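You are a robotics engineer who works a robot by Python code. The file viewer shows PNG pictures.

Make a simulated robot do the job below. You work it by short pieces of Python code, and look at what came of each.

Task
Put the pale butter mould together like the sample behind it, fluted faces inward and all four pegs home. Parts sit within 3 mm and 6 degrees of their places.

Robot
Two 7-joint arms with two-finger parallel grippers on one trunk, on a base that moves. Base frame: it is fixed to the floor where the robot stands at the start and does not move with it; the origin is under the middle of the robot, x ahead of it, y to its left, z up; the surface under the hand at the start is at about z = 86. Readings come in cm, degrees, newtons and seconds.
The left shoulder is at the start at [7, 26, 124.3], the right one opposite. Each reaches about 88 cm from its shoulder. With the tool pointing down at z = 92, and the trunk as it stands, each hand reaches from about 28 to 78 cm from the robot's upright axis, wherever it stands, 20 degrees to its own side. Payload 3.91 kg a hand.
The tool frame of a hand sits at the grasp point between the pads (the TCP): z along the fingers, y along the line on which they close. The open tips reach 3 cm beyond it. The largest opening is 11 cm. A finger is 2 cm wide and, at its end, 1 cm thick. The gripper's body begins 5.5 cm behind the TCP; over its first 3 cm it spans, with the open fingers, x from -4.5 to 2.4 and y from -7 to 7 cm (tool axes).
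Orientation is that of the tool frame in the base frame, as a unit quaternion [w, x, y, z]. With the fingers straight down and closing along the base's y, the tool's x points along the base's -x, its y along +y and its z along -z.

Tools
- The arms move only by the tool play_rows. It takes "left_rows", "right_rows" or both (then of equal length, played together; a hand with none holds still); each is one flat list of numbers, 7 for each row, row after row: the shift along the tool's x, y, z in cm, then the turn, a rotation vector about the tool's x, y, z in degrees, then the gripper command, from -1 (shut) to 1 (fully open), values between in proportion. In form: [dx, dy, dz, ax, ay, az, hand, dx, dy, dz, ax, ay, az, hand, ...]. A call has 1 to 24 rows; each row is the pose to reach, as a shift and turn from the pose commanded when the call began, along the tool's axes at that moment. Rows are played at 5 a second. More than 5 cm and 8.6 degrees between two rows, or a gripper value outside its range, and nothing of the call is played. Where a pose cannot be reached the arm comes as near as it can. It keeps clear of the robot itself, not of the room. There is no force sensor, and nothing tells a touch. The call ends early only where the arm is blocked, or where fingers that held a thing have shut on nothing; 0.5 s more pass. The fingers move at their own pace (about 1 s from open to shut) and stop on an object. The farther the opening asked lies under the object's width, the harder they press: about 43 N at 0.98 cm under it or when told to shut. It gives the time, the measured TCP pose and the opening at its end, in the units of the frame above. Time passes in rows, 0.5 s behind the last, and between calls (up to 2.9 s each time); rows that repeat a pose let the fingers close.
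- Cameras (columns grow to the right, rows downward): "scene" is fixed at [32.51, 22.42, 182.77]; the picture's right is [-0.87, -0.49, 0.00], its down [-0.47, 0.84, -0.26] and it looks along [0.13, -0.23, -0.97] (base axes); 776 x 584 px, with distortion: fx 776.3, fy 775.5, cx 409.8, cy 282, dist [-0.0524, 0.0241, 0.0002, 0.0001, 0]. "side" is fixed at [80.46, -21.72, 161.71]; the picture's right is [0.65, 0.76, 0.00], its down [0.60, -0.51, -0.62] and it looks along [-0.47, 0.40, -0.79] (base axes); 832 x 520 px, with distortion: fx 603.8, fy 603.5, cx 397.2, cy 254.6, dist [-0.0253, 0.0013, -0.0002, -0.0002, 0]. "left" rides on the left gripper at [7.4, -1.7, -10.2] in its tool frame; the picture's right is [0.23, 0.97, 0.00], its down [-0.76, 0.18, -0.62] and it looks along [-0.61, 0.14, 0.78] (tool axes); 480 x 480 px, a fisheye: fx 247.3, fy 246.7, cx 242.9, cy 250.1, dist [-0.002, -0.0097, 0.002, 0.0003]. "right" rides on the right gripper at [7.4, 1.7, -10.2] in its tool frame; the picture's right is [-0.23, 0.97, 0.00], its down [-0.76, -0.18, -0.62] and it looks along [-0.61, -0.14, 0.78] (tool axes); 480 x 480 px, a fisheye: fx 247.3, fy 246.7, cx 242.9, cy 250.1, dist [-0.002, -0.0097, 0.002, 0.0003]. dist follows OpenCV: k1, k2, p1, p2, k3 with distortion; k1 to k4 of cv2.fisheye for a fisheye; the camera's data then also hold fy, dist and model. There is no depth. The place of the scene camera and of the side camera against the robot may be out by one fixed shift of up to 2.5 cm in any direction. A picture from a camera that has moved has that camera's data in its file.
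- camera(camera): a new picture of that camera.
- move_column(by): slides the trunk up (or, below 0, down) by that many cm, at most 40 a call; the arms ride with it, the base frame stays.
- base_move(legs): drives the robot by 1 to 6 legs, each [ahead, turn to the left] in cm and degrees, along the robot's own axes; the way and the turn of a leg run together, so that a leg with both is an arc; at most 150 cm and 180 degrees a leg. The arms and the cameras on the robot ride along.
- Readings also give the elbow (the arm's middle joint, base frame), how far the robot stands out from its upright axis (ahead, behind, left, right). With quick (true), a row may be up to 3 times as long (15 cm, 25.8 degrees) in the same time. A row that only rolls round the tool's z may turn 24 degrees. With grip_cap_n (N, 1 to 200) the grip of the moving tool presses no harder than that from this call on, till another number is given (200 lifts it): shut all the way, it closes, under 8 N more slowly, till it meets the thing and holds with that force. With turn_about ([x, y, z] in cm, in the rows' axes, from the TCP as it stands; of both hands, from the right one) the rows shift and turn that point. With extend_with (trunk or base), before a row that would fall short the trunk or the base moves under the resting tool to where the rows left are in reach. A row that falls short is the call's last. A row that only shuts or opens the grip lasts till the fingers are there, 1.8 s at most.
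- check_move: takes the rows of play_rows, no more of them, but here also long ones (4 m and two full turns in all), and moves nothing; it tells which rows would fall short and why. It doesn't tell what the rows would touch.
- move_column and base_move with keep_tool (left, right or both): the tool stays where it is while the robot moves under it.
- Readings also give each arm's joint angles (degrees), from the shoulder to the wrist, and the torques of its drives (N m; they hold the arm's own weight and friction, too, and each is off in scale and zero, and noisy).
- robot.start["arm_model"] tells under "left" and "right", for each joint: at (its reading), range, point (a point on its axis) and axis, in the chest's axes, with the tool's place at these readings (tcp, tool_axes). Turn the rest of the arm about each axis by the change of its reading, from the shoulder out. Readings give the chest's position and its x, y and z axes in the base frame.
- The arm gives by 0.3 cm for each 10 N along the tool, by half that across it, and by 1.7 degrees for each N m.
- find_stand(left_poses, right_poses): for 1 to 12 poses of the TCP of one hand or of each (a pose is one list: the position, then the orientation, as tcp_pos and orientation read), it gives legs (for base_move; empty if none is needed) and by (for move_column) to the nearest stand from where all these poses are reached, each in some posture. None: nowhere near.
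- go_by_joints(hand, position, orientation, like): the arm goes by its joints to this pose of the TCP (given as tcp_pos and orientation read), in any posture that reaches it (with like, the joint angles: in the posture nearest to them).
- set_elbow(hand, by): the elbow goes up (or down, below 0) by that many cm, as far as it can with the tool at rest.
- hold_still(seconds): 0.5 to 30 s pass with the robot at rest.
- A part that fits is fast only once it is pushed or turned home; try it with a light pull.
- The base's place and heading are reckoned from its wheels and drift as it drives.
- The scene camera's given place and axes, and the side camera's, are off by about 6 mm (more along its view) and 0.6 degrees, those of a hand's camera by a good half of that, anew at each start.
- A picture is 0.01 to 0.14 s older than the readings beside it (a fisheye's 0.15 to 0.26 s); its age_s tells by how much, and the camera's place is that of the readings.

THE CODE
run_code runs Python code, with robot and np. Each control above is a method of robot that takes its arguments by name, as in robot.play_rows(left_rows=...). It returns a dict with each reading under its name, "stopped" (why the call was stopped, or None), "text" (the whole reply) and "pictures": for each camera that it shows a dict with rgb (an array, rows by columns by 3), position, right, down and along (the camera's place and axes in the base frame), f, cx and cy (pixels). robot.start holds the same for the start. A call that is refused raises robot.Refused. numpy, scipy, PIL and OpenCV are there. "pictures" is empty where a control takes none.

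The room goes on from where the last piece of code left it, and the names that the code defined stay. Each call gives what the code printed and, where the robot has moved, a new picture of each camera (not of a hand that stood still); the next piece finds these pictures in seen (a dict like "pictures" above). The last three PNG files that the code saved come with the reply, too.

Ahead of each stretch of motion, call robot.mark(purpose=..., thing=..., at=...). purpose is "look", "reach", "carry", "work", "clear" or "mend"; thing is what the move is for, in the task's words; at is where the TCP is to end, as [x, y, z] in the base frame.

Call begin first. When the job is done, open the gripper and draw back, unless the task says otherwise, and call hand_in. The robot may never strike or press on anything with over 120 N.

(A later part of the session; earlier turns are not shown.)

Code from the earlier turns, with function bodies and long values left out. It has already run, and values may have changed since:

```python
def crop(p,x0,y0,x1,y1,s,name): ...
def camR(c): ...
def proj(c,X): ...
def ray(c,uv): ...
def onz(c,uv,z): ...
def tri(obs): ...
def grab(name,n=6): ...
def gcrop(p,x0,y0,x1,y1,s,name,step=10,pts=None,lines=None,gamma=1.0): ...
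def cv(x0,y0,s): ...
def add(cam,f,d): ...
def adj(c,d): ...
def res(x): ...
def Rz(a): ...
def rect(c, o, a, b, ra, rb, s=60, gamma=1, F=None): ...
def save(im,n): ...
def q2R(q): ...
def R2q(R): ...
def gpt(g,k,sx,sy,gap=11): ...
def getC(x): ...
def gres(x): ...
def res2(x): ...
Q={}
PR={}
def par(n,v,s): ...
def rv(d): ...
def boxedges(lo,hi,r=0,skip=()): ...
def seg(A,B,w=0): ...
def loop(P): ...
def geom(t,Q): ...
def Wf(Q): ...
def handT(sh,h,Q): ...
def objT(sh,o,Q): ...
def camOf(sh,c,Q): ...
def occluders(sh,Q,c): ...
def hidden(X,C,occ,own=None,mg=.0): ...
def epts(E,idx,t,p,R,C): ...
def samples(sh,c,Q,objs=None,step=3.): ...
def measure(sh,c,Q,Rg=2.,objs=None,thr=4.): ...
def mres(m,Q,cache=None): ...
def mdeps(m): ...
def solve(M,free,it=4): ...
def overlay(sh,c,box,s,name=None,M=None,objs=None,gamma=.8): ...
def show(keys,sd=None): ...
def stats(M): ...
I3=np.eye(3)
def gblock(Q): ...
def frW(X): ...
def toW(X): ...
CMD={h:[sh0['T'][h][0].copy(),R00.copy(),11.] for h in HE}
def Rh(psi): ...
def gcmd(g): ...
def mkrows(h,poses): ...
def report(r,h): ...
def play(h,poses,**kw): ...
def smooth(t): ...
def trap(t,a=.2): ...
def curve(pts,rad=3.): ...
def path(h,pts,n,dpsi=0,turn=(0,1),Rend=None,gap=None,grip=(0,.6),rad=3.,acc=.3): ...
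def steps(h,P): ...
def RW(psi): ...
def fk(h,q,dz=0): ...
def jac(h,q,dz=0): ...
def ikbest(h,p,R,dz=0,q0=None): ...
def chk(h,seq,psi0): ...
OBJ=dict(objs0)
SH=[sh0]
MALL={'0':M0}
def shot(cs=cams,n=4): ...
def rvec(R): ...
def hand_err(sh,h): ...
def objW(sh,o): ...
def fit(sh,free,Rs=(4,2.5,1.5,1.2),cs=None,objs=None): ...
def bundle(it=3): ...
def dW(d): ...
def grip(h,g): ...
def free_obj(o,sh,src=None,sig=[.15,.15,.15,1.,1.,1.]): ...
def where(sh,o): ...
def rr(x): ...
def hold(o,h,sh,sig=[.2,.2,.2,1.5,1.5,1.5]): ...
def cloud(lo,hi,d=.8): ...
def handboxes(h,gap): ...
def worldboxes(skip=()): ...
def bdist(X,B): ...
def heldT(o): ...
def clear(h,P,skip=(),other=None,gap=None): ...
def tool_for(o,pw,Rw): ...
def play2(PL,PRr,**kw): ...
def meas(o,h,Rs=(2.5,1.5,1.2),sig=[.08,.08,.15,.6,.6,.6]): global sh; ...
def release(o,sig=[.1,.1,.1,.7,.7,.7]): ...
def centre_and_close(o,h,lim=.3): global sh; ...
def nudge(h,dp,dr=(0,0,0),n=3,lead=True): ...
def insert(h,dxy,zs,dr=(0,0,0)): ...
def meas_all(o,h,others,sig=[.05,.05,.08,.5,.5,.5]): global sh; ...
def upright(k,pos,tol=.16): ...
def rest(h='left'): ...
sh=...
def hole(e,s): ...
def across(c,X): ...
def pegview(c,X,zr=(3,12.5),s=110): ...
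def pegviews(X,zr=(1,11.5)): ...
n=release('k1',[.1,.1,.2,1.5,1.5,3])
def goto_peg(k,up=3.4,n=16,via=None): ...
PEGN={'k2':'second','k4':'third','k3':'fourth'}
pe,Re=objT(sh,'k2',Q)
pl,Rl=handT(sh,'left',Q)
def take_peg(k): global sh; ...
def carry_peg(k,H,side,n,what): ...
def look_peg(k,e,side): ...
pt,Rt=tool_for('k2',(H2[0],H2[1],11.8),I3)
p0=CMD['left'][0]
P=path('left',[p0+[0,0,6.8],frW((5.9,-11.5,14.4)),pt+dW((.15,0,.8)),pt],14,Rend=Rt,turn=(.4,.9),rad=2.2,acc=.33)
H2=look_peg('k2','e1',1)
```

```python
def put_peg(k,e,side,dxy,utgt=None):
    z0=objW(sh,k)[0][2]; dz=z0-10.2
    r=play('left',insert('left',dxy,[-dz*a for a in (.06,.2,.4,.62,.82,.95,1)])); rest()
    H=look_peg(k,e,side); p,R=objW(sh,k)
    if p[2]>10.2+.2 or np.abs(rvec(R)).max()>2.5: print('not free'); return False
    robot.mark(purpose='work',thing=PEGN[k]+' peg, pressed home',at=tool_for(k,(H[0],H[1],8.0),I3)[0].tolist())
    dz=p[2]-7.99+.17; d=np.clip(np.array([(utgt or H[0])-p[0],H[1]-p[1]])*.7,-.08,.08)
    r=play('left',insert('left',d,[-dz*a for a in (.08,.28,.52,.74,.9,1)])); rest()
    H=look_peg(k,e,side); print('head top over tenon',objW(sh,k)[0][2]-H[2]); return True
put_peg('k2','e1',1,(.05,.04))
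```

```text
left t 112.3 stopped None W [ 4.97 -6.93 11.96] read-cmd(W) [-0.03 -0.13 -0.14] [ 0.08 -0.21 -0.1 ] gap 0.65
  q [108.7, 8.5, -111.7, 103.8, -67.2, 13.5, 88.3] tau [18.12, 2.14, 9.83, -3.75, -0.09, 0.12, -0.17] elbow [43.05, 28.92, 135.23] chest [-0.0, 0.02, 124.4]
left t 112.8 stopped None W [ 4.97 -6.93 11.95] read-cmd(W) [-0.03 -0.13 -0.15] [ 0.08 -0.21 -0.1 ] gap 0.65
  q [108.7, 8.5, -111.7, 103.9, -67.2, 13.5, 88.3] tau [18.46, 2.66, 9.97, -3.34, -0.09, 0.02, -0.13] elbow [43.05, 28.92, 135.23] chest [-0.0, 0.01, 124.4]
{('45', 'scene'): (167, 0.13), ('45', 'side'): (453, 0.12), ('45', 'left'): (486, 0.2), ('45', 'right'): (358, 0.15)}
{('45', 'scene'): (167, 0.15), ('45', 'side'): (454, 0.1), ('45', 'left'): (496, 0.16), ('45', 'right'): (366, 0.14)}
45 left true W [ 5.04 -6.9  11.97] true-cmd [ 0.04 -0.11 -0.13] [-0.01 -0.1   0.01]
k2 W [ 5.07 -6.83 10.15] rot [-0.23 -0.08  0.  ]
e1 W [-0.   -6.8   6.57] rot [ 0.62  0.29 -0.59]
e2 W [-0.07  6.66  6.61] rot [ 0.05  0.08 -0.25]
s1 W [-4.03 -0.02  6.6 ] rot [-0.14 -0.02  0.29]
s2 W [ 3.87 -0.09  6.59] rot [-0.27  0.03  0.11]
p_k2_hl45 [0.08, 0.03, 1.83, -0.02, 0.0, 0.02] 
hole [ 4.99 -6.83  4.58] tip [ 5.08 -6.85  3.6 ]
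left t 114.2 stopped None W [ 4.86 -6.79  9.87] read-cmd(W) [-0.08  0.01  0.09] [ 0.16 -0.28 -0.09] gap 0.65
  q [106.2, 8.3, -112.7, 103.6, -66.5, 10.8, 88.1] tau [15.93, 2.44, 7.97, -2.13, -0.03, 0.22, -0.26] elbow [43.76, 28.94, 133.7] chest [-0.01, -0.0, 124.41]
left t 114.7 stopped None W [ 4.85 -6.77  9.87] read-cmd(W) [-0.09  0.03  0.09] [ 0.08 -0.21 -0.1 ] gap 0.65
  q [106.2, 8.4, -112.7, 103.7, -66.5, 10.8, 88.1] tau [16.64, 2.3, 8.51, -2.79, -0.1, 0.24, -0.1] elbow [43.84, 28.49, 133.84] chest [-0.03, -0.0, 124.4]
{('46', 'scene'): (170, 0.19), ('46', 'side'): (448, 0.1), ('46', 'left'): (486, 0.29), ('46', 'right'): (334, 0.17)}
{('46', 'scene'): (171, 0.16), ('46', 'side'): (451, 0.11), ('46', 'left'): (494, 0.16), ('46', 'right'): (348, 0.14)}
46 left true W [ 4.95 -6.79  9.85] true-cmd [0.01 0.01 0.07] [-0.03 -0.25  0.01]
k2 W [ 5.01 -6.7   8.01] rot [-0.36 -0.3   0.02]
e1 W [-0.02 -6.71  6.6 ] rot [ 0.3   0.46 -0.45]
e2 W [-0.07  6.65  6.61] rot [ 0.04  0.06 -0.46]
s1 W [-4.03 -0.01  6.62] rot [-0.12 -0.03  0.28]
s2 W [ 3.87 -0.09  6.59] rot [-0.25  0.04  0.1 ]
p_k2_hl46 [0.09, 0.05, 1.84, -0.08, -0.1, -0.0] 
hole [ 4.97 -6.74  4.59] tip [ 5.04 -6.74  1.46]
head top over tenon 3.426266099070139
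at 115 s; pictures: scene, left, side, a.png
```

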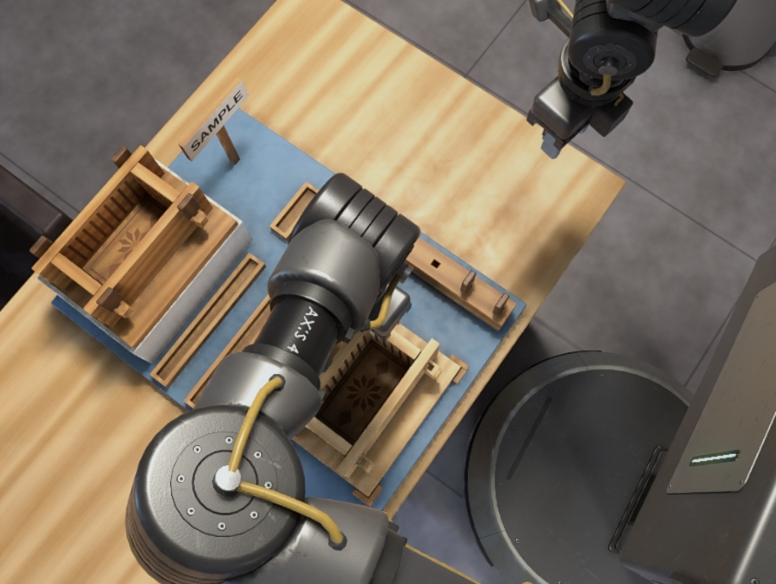

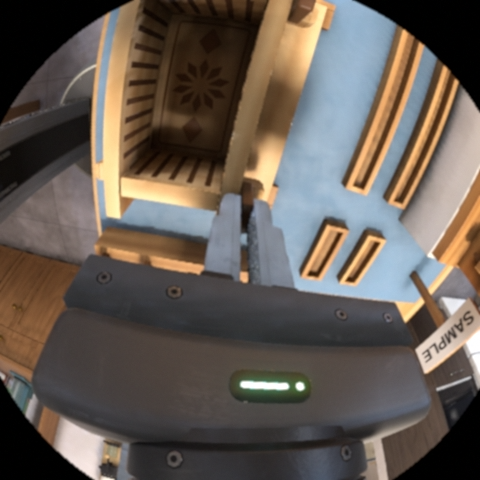

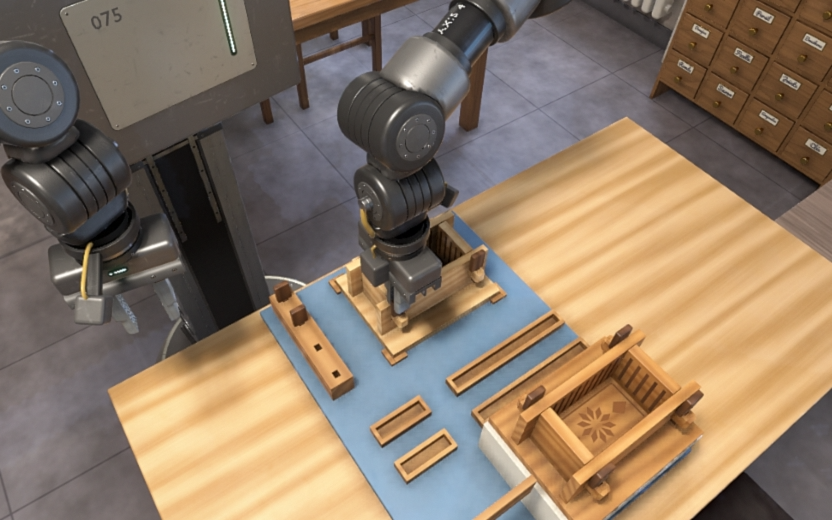

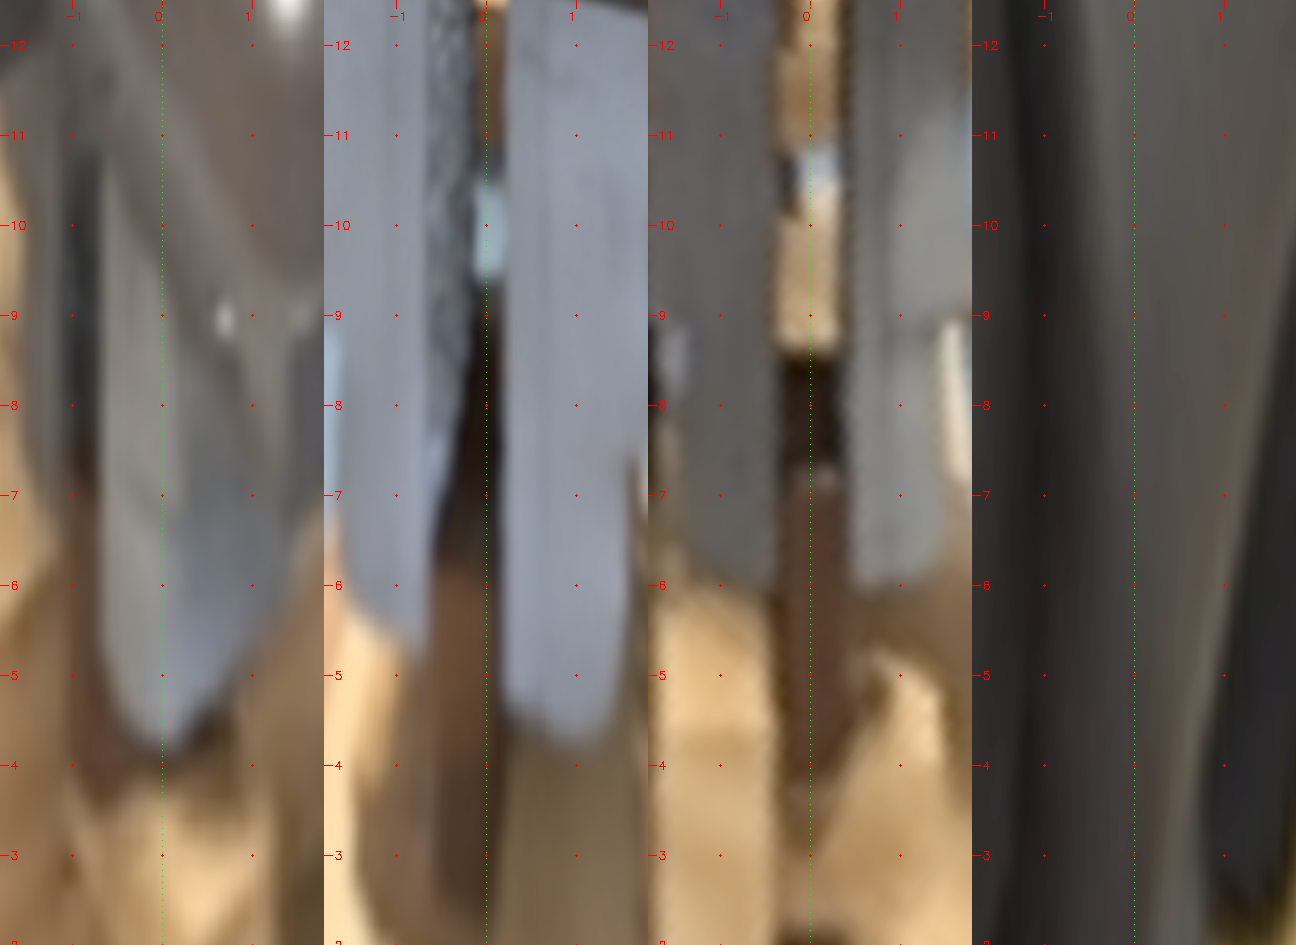

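```python
def let_go(k):
    robot.mark(purpose='clear',thing=PEGN[k]+' peg',at=(CMD['left'][0]+[0,0,3]).tolist())
    r=play('left',[(CMD['left'][0]+[0,0,.15],CMD['left'][1],2.4)]); n=release(k,[.1,.1,.2,1.5,1.5,3]); Q[n][3:]=0; PR[n][0][3:]=0
let_go('k2')
goto_peg('k4',up=3.0,n=15)
meas_all(None,'left',['e1','e2','s1','s2','k1','k2'])
pe,Re=objT(sh,'k4',Q); pl,Rl=handT(sh,'left',Q); d=(pe-pl)@Rl; print('peg in tool',np.round(d,2)); assert abs(d[0])<.3 and abs(d[1])<.25 and 1.65<d[2]<2.1
take_peg('k4')
H3=hole('e2',-1); H3[0]=min(H3[0],-5.1)
pt,Rt=tool_for('k4',(H3[0]-.03,H3[1],11.85),I3); p0=CMD['left'][0]
P=path('left',[p0+[0,0,6.8],pt+dW((-.55,0,.9)),pt],17,Rend=Rt,turn=(.4,.9),rad=2.4,acc=.3); steps('left',P); clear('left',P,gap=.7)
print([np.round(toW(p[0]),1).tolist() for p in P[:7]])
t=robot.check_move(left_rows=mkrows('left',P))['text']; print(t); assert 'every row' in t
robot.mark(purpose='carry',thing='third peg to the near left tenon',at=tool_for('k4',(H3[0],H3[1],8.0),I3)[0].tolist())
r=play('left',P); rest()
H3=look_peg('k4','e2',-1)
```

```text
left t 115.6 stopped None W [ 4.92 -6.8   9.84] read-cmd(W) [-0.02 -0.01 -0.09] [-0.35  0.18 -0.1 ] gap 2.38
  q [106.1, 8.5, -112.6, 103.5, -66.4, 11.1, 87.9] tau [18.18, 2.21, 9.61, -3.59, -0.08, 0.09, -0.13] elbow [43.6, 28.85, 133.51] chest [-0.01, -0.0, 124.39]
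max step 2.2 0.04
left 1:0.6 f-/s2.0 | 2:0.8 f+/k2.0 | 3:1.4 f+/k2.0 | 4:1.9 f+/k2.0 | 5:1.9 f+/k2.0 | 6:3.2 f+/s2.0 | 7:3.6 f-/s1.0 | 8:4.5 f-/s1.0 | 9:3.9 f+/k3.0 | 10:3.7 f-/k4.0 | 11:3.0 f-/k4.0 | 12:1.5 f+/k4.0 | 13:0.9 f+/k4.0 | 14:0.9 f+/k4.0 | 15:0.9 f+/k4.0
every row is in reach
left t 119.1 stopped None W [ -7.28 -18.05   7.56] read-cmd(W) [ 0.17 -0.08 -0.06] [-0.16 -0.01 -0.09] gap 2.38
  q [103.2, -8.7, -107.3, 115.9, -66.9, 3.5, 117.1] tau [15.31, 2.97, 10.3, -2.23, -0.08, -0.02, -0.15] elbow [43.36, 17.33, 131.75] chest [-0.0, -0.0, 124.44]
left t 119.6 stopped None W [ -7.32 -18.09   7.54] read-cmd(W) [ 0.13 -0.12 -0.08] [-0.16 -0.01 -0.09] gap 2.38
  q [103.2, -8.8, -107.3, 115.9, -66.9, 3.5, 117.1] tau [15.33, 3.46, 9.5, -2.54, -0.05, 0.2, -0.1] elbow [43.07, 17.51, 132.09] chest [-0.0, -0.0, 124.44]
{('47', 'scene'): (43, 0.09), ('47', 'side'): (632, 0.13), ('47', 'left'): (332, 0.26), ('47', 'right'): (347, 0.14)}
{('47', 'scene'): (43, 0.09), ('47', 'side'): (635, 0.11), ('47', 'left'): (322, 0.23), ('47', 'right'): (350, 0.12)}
47 left true W [ -7.38 -18.03   7.46] true-cmd [ 0.07 -0.06 -0.16] [-0.23  0.21  0.  ]
e1 W [-0.03 -6.75  6.61] rot [ 0.51  0.55 -0.31]
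e2 W [-0.07  6.63  6.6 ] rot [ 0.02 -0.15 -0.26]
s1 W [-4.01 -0.03  6.65] rot [-0.06 -0.18  0.26]
s2 W [ 3.87 -0.1   6.61] rot [-0.28 -0.22  0.1 ]
k1 W [4.99 6.6  8.  ] rot [-0.07 -0.08 -0.03]
k2 W [ 4.93 -6.76  8.02] rot [-0.05 -0.25 -0.06]
peg in tool [ 0.01 -0.06  1.76]
left t 120.4 stopped None W [ -7.3  -18.1    7.53] read-cmd(W) [ 0.19 -0.13 -0.09] [-0.17  0.15 -0.09] gap 0.67
  q [103.2, -8.8, -107.3, 115.8, -66.9, 3.6, 117.1] tau [15.54, 2.76, 9.88, -2.51, -0.05, -0.03, -0.12] elbow [43.07, 17.51, 132.09] chest [-0.0, -0.0, 124.44]
{('48', 'scene'): (43, 0.09), ('48', 'side'): (637, 0.1), ('48', 'left'): (317, 0.21), ('48', 'right'): (342, 0.11)}
{('48', 'scene'): (43, 0.09), ('48', 'side'): (637, 0.1), ('48', 'left'): (320, 0.22), ('48', 'right'): (348, 0.12)}
p_k4_hl48 [0.04, -0.09, 1.77, -0.23, 0.21, -0.01] +-[0.03, 0.05, 0.04, 0.3, 0.29, 0.3]
48 left true W [ -7.39 -18.04   7.45] true-cmd [ 0.11 -0.07 -0.17] [-0.21  0.25 -0.01]
k4 W [ -7.48 -18.01   5.69] rot [-0.    0.02 -0.  ]
max step 2.63 0.04
left 1:-1.6 k4/holder.0 | 2:-1.6 k4/holder.0 | 3:-0.6 k4/holder.0 | 4:1.2 k4/holder.0 | 5:3.3 k4/holder.0 | 6:4.1 k4/holder.0 | 7:3.4 k4/s1.0 | 8:2.0 k4/s1.0 | 9:1.4 k4/e1.1 | 10:1.6 k4/s1.0 | 11:1.4 k4/s1.0 | 12:1.2 k4/s1.0 | 13:1.0 k4/s1.0 | 14:0.8 k4/s1.0 | 15:0.6 k4/s1.0 | 16:0.3 k4/s1.0 | 17:0.2 k4/s1.0
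[[-7.5, -18.0, 7.9], [-7.5, -18.0, 8.7], [-7.5, -18.0, 9.9], [-7.5, -18.0, 11.7], [-7.4, -17.3, 13.9], [-7.2, -14.8, 14.4], [-7.0, -12.2, 14.4]]
every row is in reach
left t 124.1 stopped None W [-4.99  6.59 13.4 ] read-cmd(W) [ 0.04 -0.03 -0.21] [ 0.04 -0.07 -0.08] gap 0.67
  q [114.2, 31.8, -113.8, 133.7, -68.2, 7.8, 92.8] tau [15.25, -0.7, 9.32, -2.85, -0.03, -0.1, -0.08] elbow [38.24, 43.49, 137.01] chest [0.03, 0.03, 124.4]
left t 124.6 stopped None W [-5.02  6.57 13.42] read-cmd(W) [ 0.01 -0.05 -0.19] [ 0.04 -0.07 -0.08] gap 0.67
  q [114.2, 31.8, -113.8, 133.7, -68.2, 7.7, 92.9] tau [15.03, 0.04, 8.33, -2.57, 0.01, 0.04, -0.24] elbow [38.24, 43.49, 137.01] chest [0.01, 0.03, 124.4]
{('49', 'scene'): (342, 0.16), ('49', 'side'): (645, 0.12), ('49', 'left'): (339, 0.31), ('49', 'right'): (369, 0.12)}
{('49', 'scene'): (344, 0.14), ('49', 'side'): (655, 0.11), ('49', 'left'): (348, 0.23), ('49', 'right'): (376, 0.14)}
49 left true W [-4.94  6.61 13.33] true-cmd [ 0.09 -0.01 -0.28] [-0.02 -0.19  0.06]
k4 W [-4.99  6.65 11.52] rot [-0.1  -0.18  0.  ]
e1 W [-0.09 -6.73  6.57] rot [ 0.58  0.42 -0.55]
e2 W [-0.09  6.67  6.54] rot [-0.2  -0.24 -0.18]
s1 W [-3.97 -0.01  6.61] rot [-0.13  0.14  0.01]
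s2 W [ 3.87 -0.11  6.6 ] rot [-0.08 -0.22 -0.  ]
p_k4_hl49 [0.05, -0.05, 1.81, -0.22, 0.13, 0.05] 
hole [-5.08  6.68  4.55] tip [-4.97  6.64  4.97]
at 125 s; pictures: scene, left, side, a.png
```

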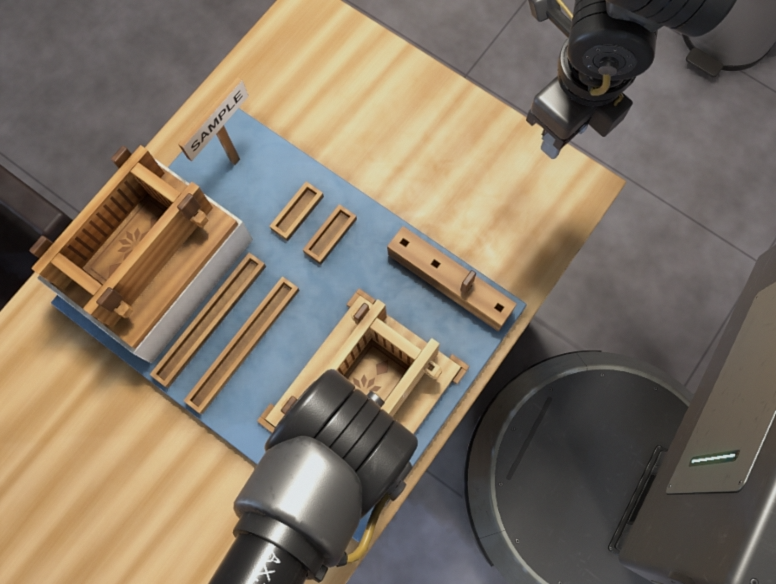

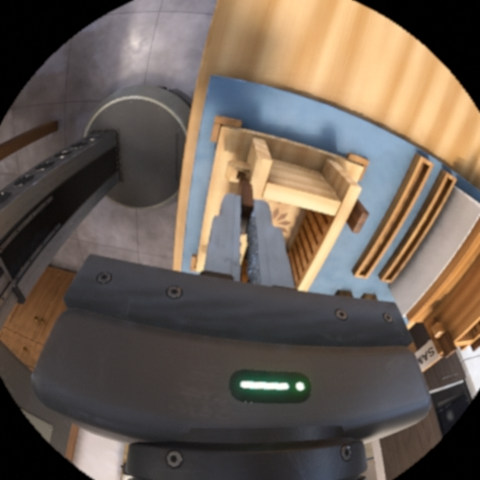

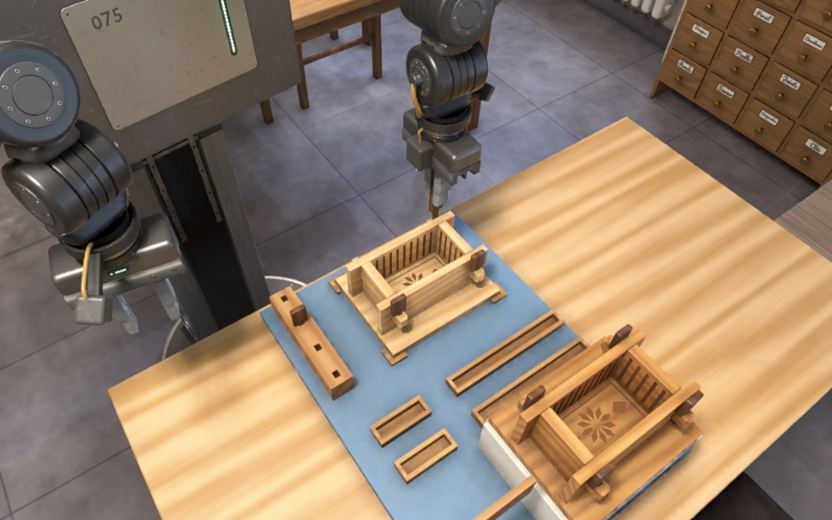

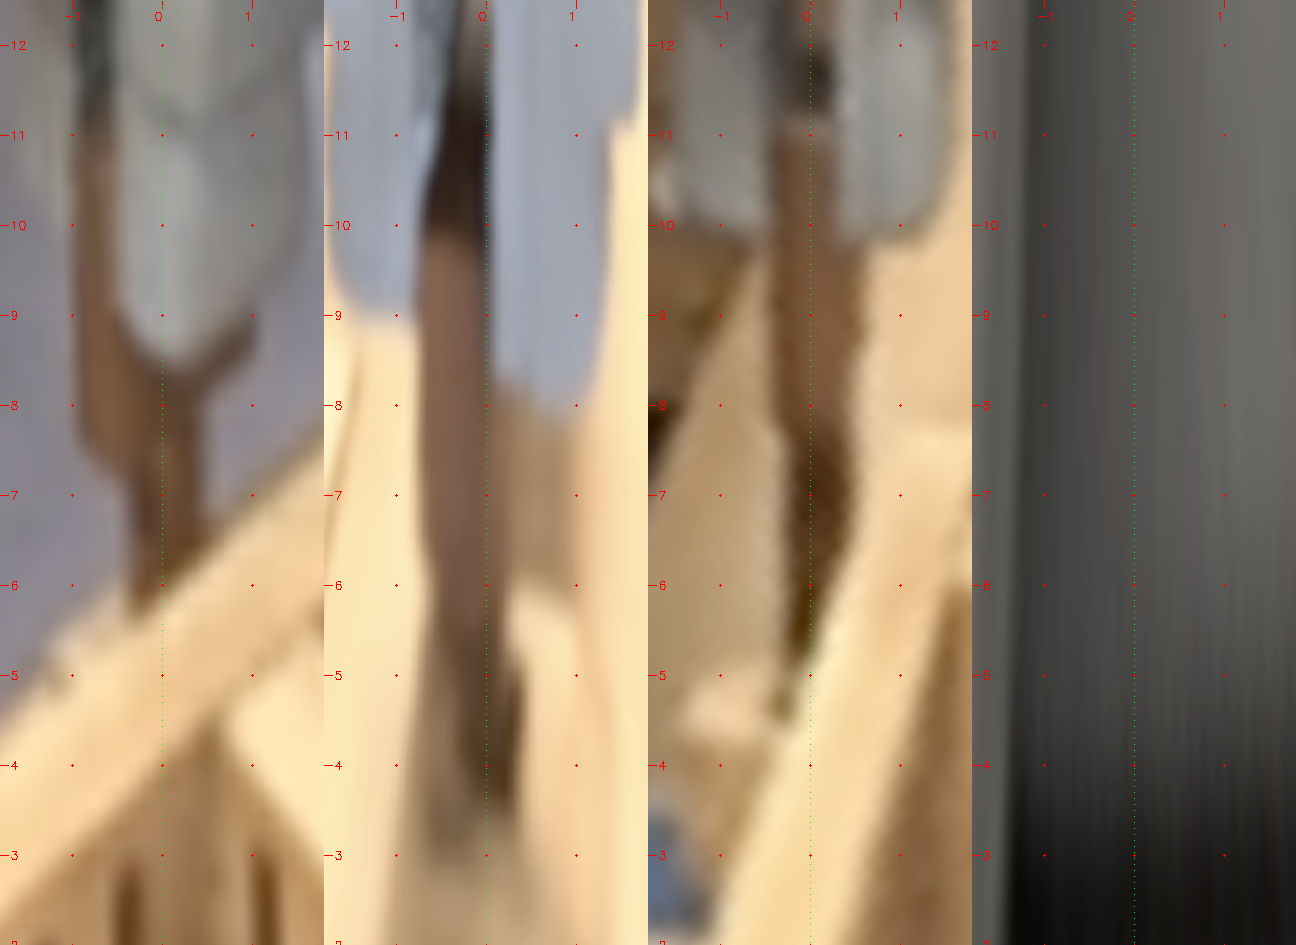

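```python
r=play('left',insert('left',(-.13,.04),(-.08,-.2))); rest()
H3=look_peg('k4','e2',-1)
p,R=objW(sh,'k4'); tip=p+R@[0,0,-6.55]; d=(H3-tip)[:2]; print(d)
if np.abs(d).max()<.09: put_peg('k4','e2',-1,d*.7)
```

```text
left t 125.2 stopped None W [-5.22  6.58 13.18] read-cmd(W) [-0.06 -0.09 -0.23] [ 0.05 -0.24 -0.08] gap 0.67
  q [114.0, 31.8, -113.8, 134.1, -68.2, 7.4, 93.2] tau [14.84, -0.09, 8.45, -2.79, -0.04, 0.11, -0.11] elbow [37.96, 43.66, 136.8] chest [-0.01, 0.02, 124.4]
left t 125.7 stopped None W [-5.21  6.59 13.18] read-cmd(W) [-0.05 -0.07 -0.23] [ 0.04 -0.07 -0.08] gap 0.67
  q [114.0, 31.8, -113.8, 134.1, -68.2, 7.4, 93.2] tau [15.17, -0.02, 9.09, -3.1, -0.09, 0.12, -0.15] elbow [37.96, 43.66, 136.8] chest [-0.0, 0.02, 124.4]
{('50', 'scene'): (347, 0.15), ('50', 'side'): (643, 0.12), ('50', 'left'): (352, 0.23), ('50', 'right'): (367, 0.14)}
{('50', 'scene'): (348, 0.14), ('50', 'side'): (659, 0.11), ('50', 'left'): (357, 0.24), ('50', 'right'): (373, 0.13)}
50 left true W [-5.11  6.64 13.2 ] true-cmd [ 0.06 -0.02 -0.21] [-0.03 -0.19  0.07]
k4 W [-5.14  6.68 11.38] rot [-0.18 -0.14 -0.04]
e1 W [-0.13 -6.72  6.56] rot [ 0.62  0.3  -0.63]
e2 W [-0.1   6.67  6.53] rot [-0.27 -0.36 -0.17]
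s1 W [-4.02 -0.    6.6 ] rot [-0.21 -0.2   0.03]
s2 W [ 3.86 -0.11  6.6 ] rot [-0.07 -0.19  0.01]
p_k4_hl50 [0.05, -0.03, 1.82, -0.18, 0.06, 0.11] 
hole [-5.09  6.68  4.53] tip [-5.12  6.66  4.83]
[0.03184891 0.01434784]
left t 127.2 stopped None W [-5.05  6.59 12.29] read-cmd(W) [ 0.09 -0.08  0.06] [ 0.04 -0.07 -0.08] gap 0.67
  q [112.4, 31.5, -114.3, 133.6, -68.1, 5.7, 92.8] tau [15.24, -0.32, 8.97, -2.43, 0.07, 0.0, -0.13] elbow [38.75, 43.46, 136.02] chest [0.01, 0.02, 124.4]
left t 127.7 stopped None W [-5.06  6.58 12.3 ] read-cmd(W) [ 0.08 -0.09  0.07] [ 0.04 -0.07 -0.08] gap 0.67
  q [112.4, 31.5, -114.3, 133.6, -68.1, 5.7, 92.8] tau [15.41, 0.23, 8.97, -2.65, -0.03, 0.1, -0.13] elbow [38.75, 43.46, 136.02] chest [-0.0, 0.02, 124.4]
{('51', 'scene'): (359, 0.14), ('51', 'side'): (647, 0.1), ('51', 'left'): (372, 0.23), ('51', 'right'): (366, 0.13)}
{('51', 'scene'): (355, 0.14), ('51', 'side'): (645, 0.1), ('51', 'left'): (378, 0.23), ('51', 'right'): (370, 0.13)}
51 left true W [-5.01  6.6  12.14] true-cmd [ 0.13 -0.07 -0.09] [-0.03 -0.17  0.06]
k4 W [-5.01  6.64 10.32] rot [-0.11 -0.13 -0.11]
e1 W [-0.16 -6.72  6.56] rot [ 0.75  0.19 -0.67]
e2 W [-0.1   6.65  6.53] rot [-0.1  -0.35 -0.1 ]
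s1 W [-4.02 -0.01  6.6 ] rot [-0.18 -0.23  0.03]
s2 W [ 3.86 -0.1   6.59] rot [-0.08 -0.12  0.01]
p_k4_hl51 [0.05, -0.0, 1.82, -0.18, 0.14, 0.17] 
hole [-5.08  6.65  4.53] tip [-5.    6.63  3.77]
left t 129.3 stopped None W [-5.12  6.6   9.87] read-cmd(W) [ 0.07 -0.08  0.14] [ 0.05 -0.24 -0.08] gap 0.67
  q [108.8, 31.1, -115.4, 132.8, -67.8, 1.6, 92.2] tau [12.84, -0.81, 7.28, -2.37, -0.06, -0.16, -0.09] elbow [39.54, 43.36, 134.25] chest [-0.13, -0.01, 124.33]
left t 129.8 stopped None W [-5.11  6.59  9.87] read-cmd(W) [ 0.08 -0.09  0.14] [ 0.05 -0.24 -0.08] gap 0.67
  q [108.8, 31.1, -115.4, 132.8, -67.8, 1.6, 92.2] tau [13.4, -0.32, 7.11, -2.32, 0.01, -0.17, -0.16] elbow [39.54, 43.36, 134.25] chest [-0.1, 0.0, 124.31]
{('52', 'scene'): (396, 0.14), ('52', 'side'): (639, 0.12), ('52', 'left'): (377, 0.25), ('52', 'right'): (367, 0.15)}
{('52', 'scene'): (394, 0.15), ('52', 'side'): (645, 0.12), ('52', 'left'): (378, 0.24), ('52', 'right'): (373, 0.13)}
52 left true W [-5.11  6.59  9.76] true-cmd [ 0.08 -0.09  0.02] [-0.   -0.12  0.01]
k4 W [-5.11  6.64  7.95] rot [-0.07 -0.07 -0.19]
e1 W [-0.06 -6.73  6.57] rot [ 0.48  0.13 -0.55]
e2 W [-0.17  6.62  6.57] rot [ 0.09 -0.74  0.15]
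s1 W [-4.01 -0.02  6.62] rot [-0.03 -0.24 -0.01]
s2 W [ 3.87 -0.11  6.62] rot [-0.03 -0.18 -0.08]
p_k4_hl52 [0.05, 0.01, 1.81, -0.18, 0.15, 0.19] 
hole [-5.14  6.61  4.53] tip [-5.1   6.63  1.4 ]
head top over tenon 3.421963986983192
at 130 s; pictures: scene, left, side, a.png
```

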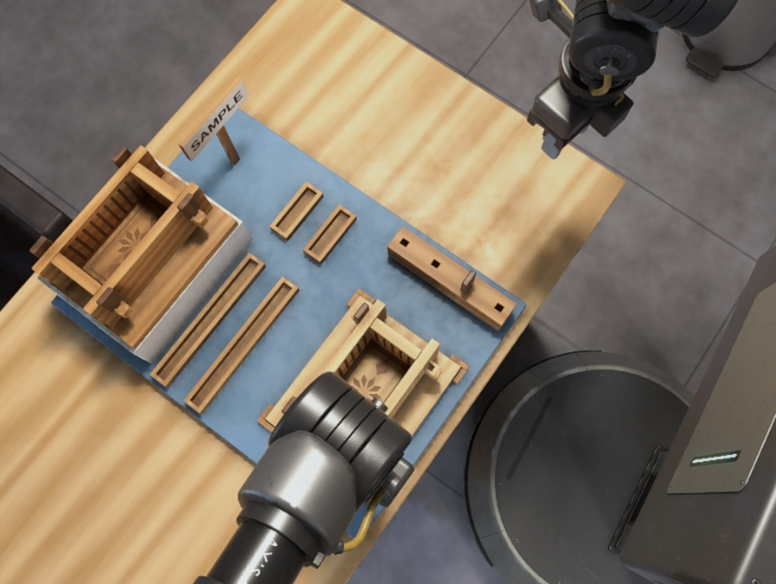

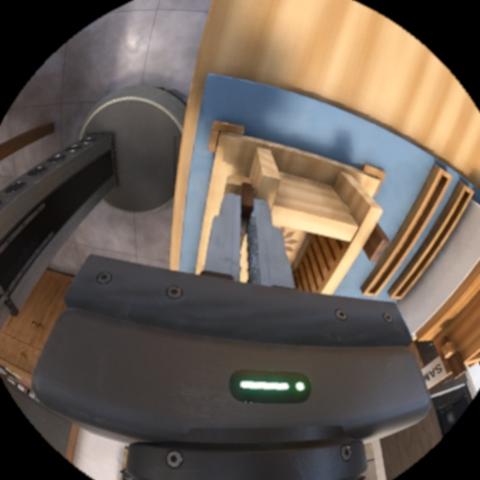

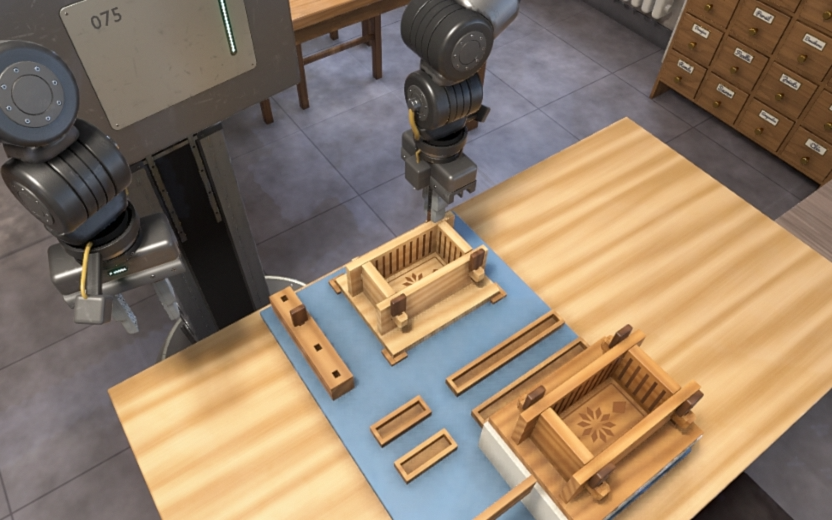

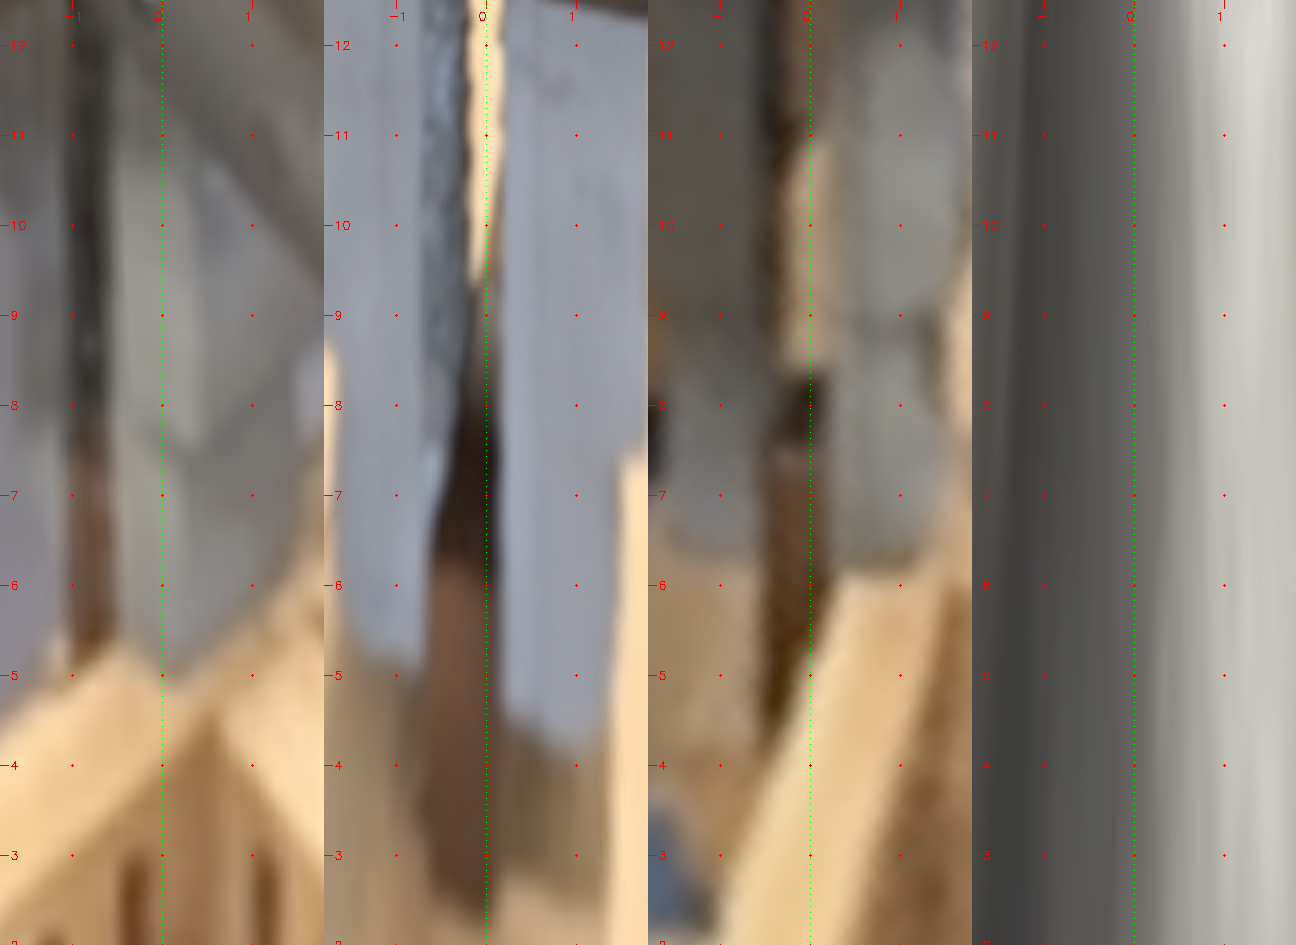

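```python
let_go('k4')
goto_peg('k3',up=3.2,n=18)
meas_all(None,'left',['e1','e2','s1','s2','k1','k2','k4'])
pe,Re=objT(sh,'k3',Q); pl,Rl=handT(sh,'left',Q); d=(pe-pl)@Rl; print('peg in tool',np.round(d,2)); assert abs(d[0])<.3 and abs(d[1])<.25 and 1.65<d[2]<2.1
take_peg('k3'); Q[OBJ['k3'][1]][[1,3]]=0.0
H4=hole('e1',-1); print(H4)
pt,Rt=tool_for('k3',(min(H4[0],-5.04)-.08,H4[1]+.02,11.85),I3); p0=CMD['left'][0]
P=path('left',[p0+[0,0,6.8],frW((-6.1,-11.5,14.4)),pt+dW((-.15,0,.8)),pt],14,Rend=Rt,turn=(.4,.9),rad=2.2,acc=.33); steps('left',P); clear('left',P,gap=.7)
t=robot.check_move(left_rows=mkrows('left',P))['text']; print(t); assert 'every row' in t
robot.mark(purpose='carry',thing='fourth peg to the near right tenon',at=tool_for('k3',(H4[0],H4[1],8.0),I3)[0].tolist())
r=play('left',P); rest()
H4=look_peg('k3','e1',-1)
```

```text
left t 130.4 stopped None W [-5.03  6.58  9.8 ] read-cmd(W) [ 0.16 -0.1  -0.08] [-0.12 -0.08 -0.08] gap 2.37
  q [108.8, 31.3, -115.3, 132.7, -67.7, 2.0, 91.9] tau [14.22, 0.63, 8.38, -2.24, 0.09, 0.13, -0.16] elbow [39.45, 43.31, 133.82] chest [0.01, 0.06, 124.27]
max step 2.5 0.05
left 1:0.5 f+/s1.0 | 2:0.8 f+/k4.0 | 3:1.3 f+/k4.0 | 4:2.3 f-/k4.0 | 5:2.5 f-/k4.0 | 6:3.3 f+/s1.0 | 7:3.3 f+/s1.0 | 8:3.2 f+/s1.0 | 9:3.2 f-/s1.0 | 10:3.1 f-/s1.0 | 11:3.3 f-/s1.0 | 12:4.5 f+/k3.0 | 13:3.9 f+/k3.0 | 14:2.8 f+/k3.0 | 15:1.4 f+/k3.0 | 16:0.9 f+/k3.0 | 17:0.9 f+/k3.0 | 18:0.9 f+/k3.0
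every row is in reach
left t 134.4 stopped None W [ -2.52 -17.89   7.49] read-cmd(W) [ 0.13  0.08 -0.13] [0.08 0.09 0.07] gap 2.37
  q [104.1, -7.6, -109.9, 106.7, -65.2, 7.3, 107.3] tau [17.28, 3.4, 9.42, -2.71, 0.0, -0.02, -0.1] elbow [43.33, 18.03, 132.36] chest [0.04, 0.08, 124.3]
left t 134.9 stopped None W [ -2.51 -17.91   7.49] read-cmd(W) [ 0.14  0.06 -0.13] [ 0.   -0.    0.07] gap 2.37
  q [104.1, -7.7, -109.9, 106.7, -65.2, 7.3, 107.3] tau [16.06, 3.18, 9.95, -2.82, -0.11, 0.19, -0.15] elbow [43.33, 18.03, 132.36] chest [0.04, 0.06, 124.3]
{('53', 'scene'): (25, 0.2), ('53', 'side'): (628, 0.12), ('53', 'left'): (382, 0.28), ('53', 'right'): (222, 0.13)}
{('53', 'scene'): (24, 0.21), ('53', 'side'): (630, 0.1), ('53', 'left'): (385, 0.22), ('53', 'right'): (227, 0.11)}
53 left true W [ -2.54 -17.97   7.54] true-cmd [ 0.11  0.   -0.08] [-0.06  0.18  0.03]
e1 W [ 0.05 -6.74  6.6 ] rot [ 0.36  0.07 -0.23]
e2 W [-0.05  6.65  6.56] rot [ 0.19 -0.63 -0.18]
s1 W [-4.   -0.03  6.63] rot [-0.11 -0.19 -0.06]
s2 W [ 3.91 -0.1   6.61] rot [-0.19 -0.23 -0.02]
k1 W [5.03 6.6  8.  ] rot [-0.09 -0.26 -0.04]
k2 W [ 5.02 -6.71  8.03] rot [ 0.04 -0.46  0.05]
k4 W [-5.06  6.61  7.94] rot [-0.01  0.03 -0.02]
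peg in tool [-0.06 -0.1   1.84]
left t 136.0 stopped None W [ -2.55 -18.02   7.56] read-cmd(W) [ 0.16 -0.05 -0.06] [ 0.   -0.    0.07] gap 0.66
  q [104.0, -7.7, -109.9, 106.8, -65.2, 7.2, 107.5] tau [16.08, 3.2, 9.38, -2.73, -0.02, 0.06, -0.18] elbow [43.43, 17.94, 132.24] chest [0.04, 0.06, 124.3]
{('54', 'scene'): (24, 0.21), ('54', 'side'): (631, 0.1), ('54', 'left'): (367, 0.24), ('54', 'right'): (221, 0.11)}
{('54', 'scene'): (24, 0.21), ('54', 'side'): (631, 0.1), ('54', 'left'): (373, 0.24), ('54', 'right'): (227, 0.11)}
p_k3_hl54 [0.02, -0.01, 1.82, -0.18, -0.0, 0.05] +-[0.02, 0.04, 0.04, 0.3, 0.29, 0.3]
54 left true W [ -2.58 -18.06   7.5 ] true-cmd [ 0.14 -0.09 -0.12] [-0.04  0.17  0.03]
k3 W [ -2.6  -18.04   5.68] rot [-0.04 -0.01 -0.03]
[-4.95054674 -6.70946881  4.63847452]
max step 1.97 0.01
left 1:-1.6 k3/holder.0 | 2:-1.6 k3/holder.0 | 3:-1.1 k3/holder.0 | 4:0.4 k3/holder.0 | 5:2.3 k3/holder.0 | 6:3.7 k3/holder.0 | 7:3.9 k3/holder.0 | 8:3.8 k3/s1.0 | 9:2.1 k3/s1.0 | 10:0.8 k3/s1.0 | 11:0.6 k3/s1.0 | 12:0.4 k3/s1.0 | 13:0.2 k3/s1.0 | 14:0.2 k3/s1.0
every row is in reach
left t 139.3 stopped None W [-5.07 -6.76 13.53] read-cmd(W) [ 0.05 -0.05 -0.14] [0.08 0.09 0.02] gap 0.66
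  q [111.5, 10.3, -106.6, 127.3, -67.3, 9.4, 109.6] tau [16.07, 2.53, 8.99, -2.67, -0.02, 0.19, -0.26] elbow [42.46, 29.83, 136.97] chest [0.04, 0.06, 124.3]
left t 139.8 stopped None W [-5.07 -6.76 13.55] read-cmd(W) [ 0.05 -0.05 -0.12] [0.08 0.09 0.02] gap 0.66
  q [111.5, 10.3, -106.6, 127.3, -67.3, 9.4, 109.6] tau [16.38, 2.47, 9.11, -3.78, -0.06, 0.12, -0.25] elbow [42.46, 29.83, 136.97] chest [0.04, 0.06, 124.3]
{('55', 'scene'): (99, 0.11), ('55', 'side'): (651, 0.1), ('55', 'left'): (597, 0.3), ('55', 'right'): (353, 0.17)}
{('55', 'scene'): (99, 0.11), ('55', 'side'): (656, 0.11), ('55', 'left'): (605, 0.24), ('55', 'right'): (364, 0.11)}
55 left true W [-5.12 -6.78 13.5 ] true-cmd [ 0.   -0.07 -0.17] [-0.06  0.12 -0.  ]
k3 W [-5.11 -6.76 11.68] rot [-0.45  0.19 -0.04]
e1 W [ 0.06 -6.74  6.58] rot [ 0.26 -0.03 -0.23]
e2 W [0.02 6.62 6.59] rot [-0.08 -0.4  -0.05]
s1 W [-4.01 -0.02  6.61] rot [ 0.01 -0.04 -0.11]
s2 W [ 3.91 -0.11  6.61] rot [-0.03 -0.25 -0.11]
p_k3_hl55 [0.02, 0.01, 1.82, 0.07, -0.39, 0.09] 
hole [-4.94 -6.71  4.61] tip [-5.13 -6.81  5.13]
at 140 s; pictures: scene, left, side, a.png
```

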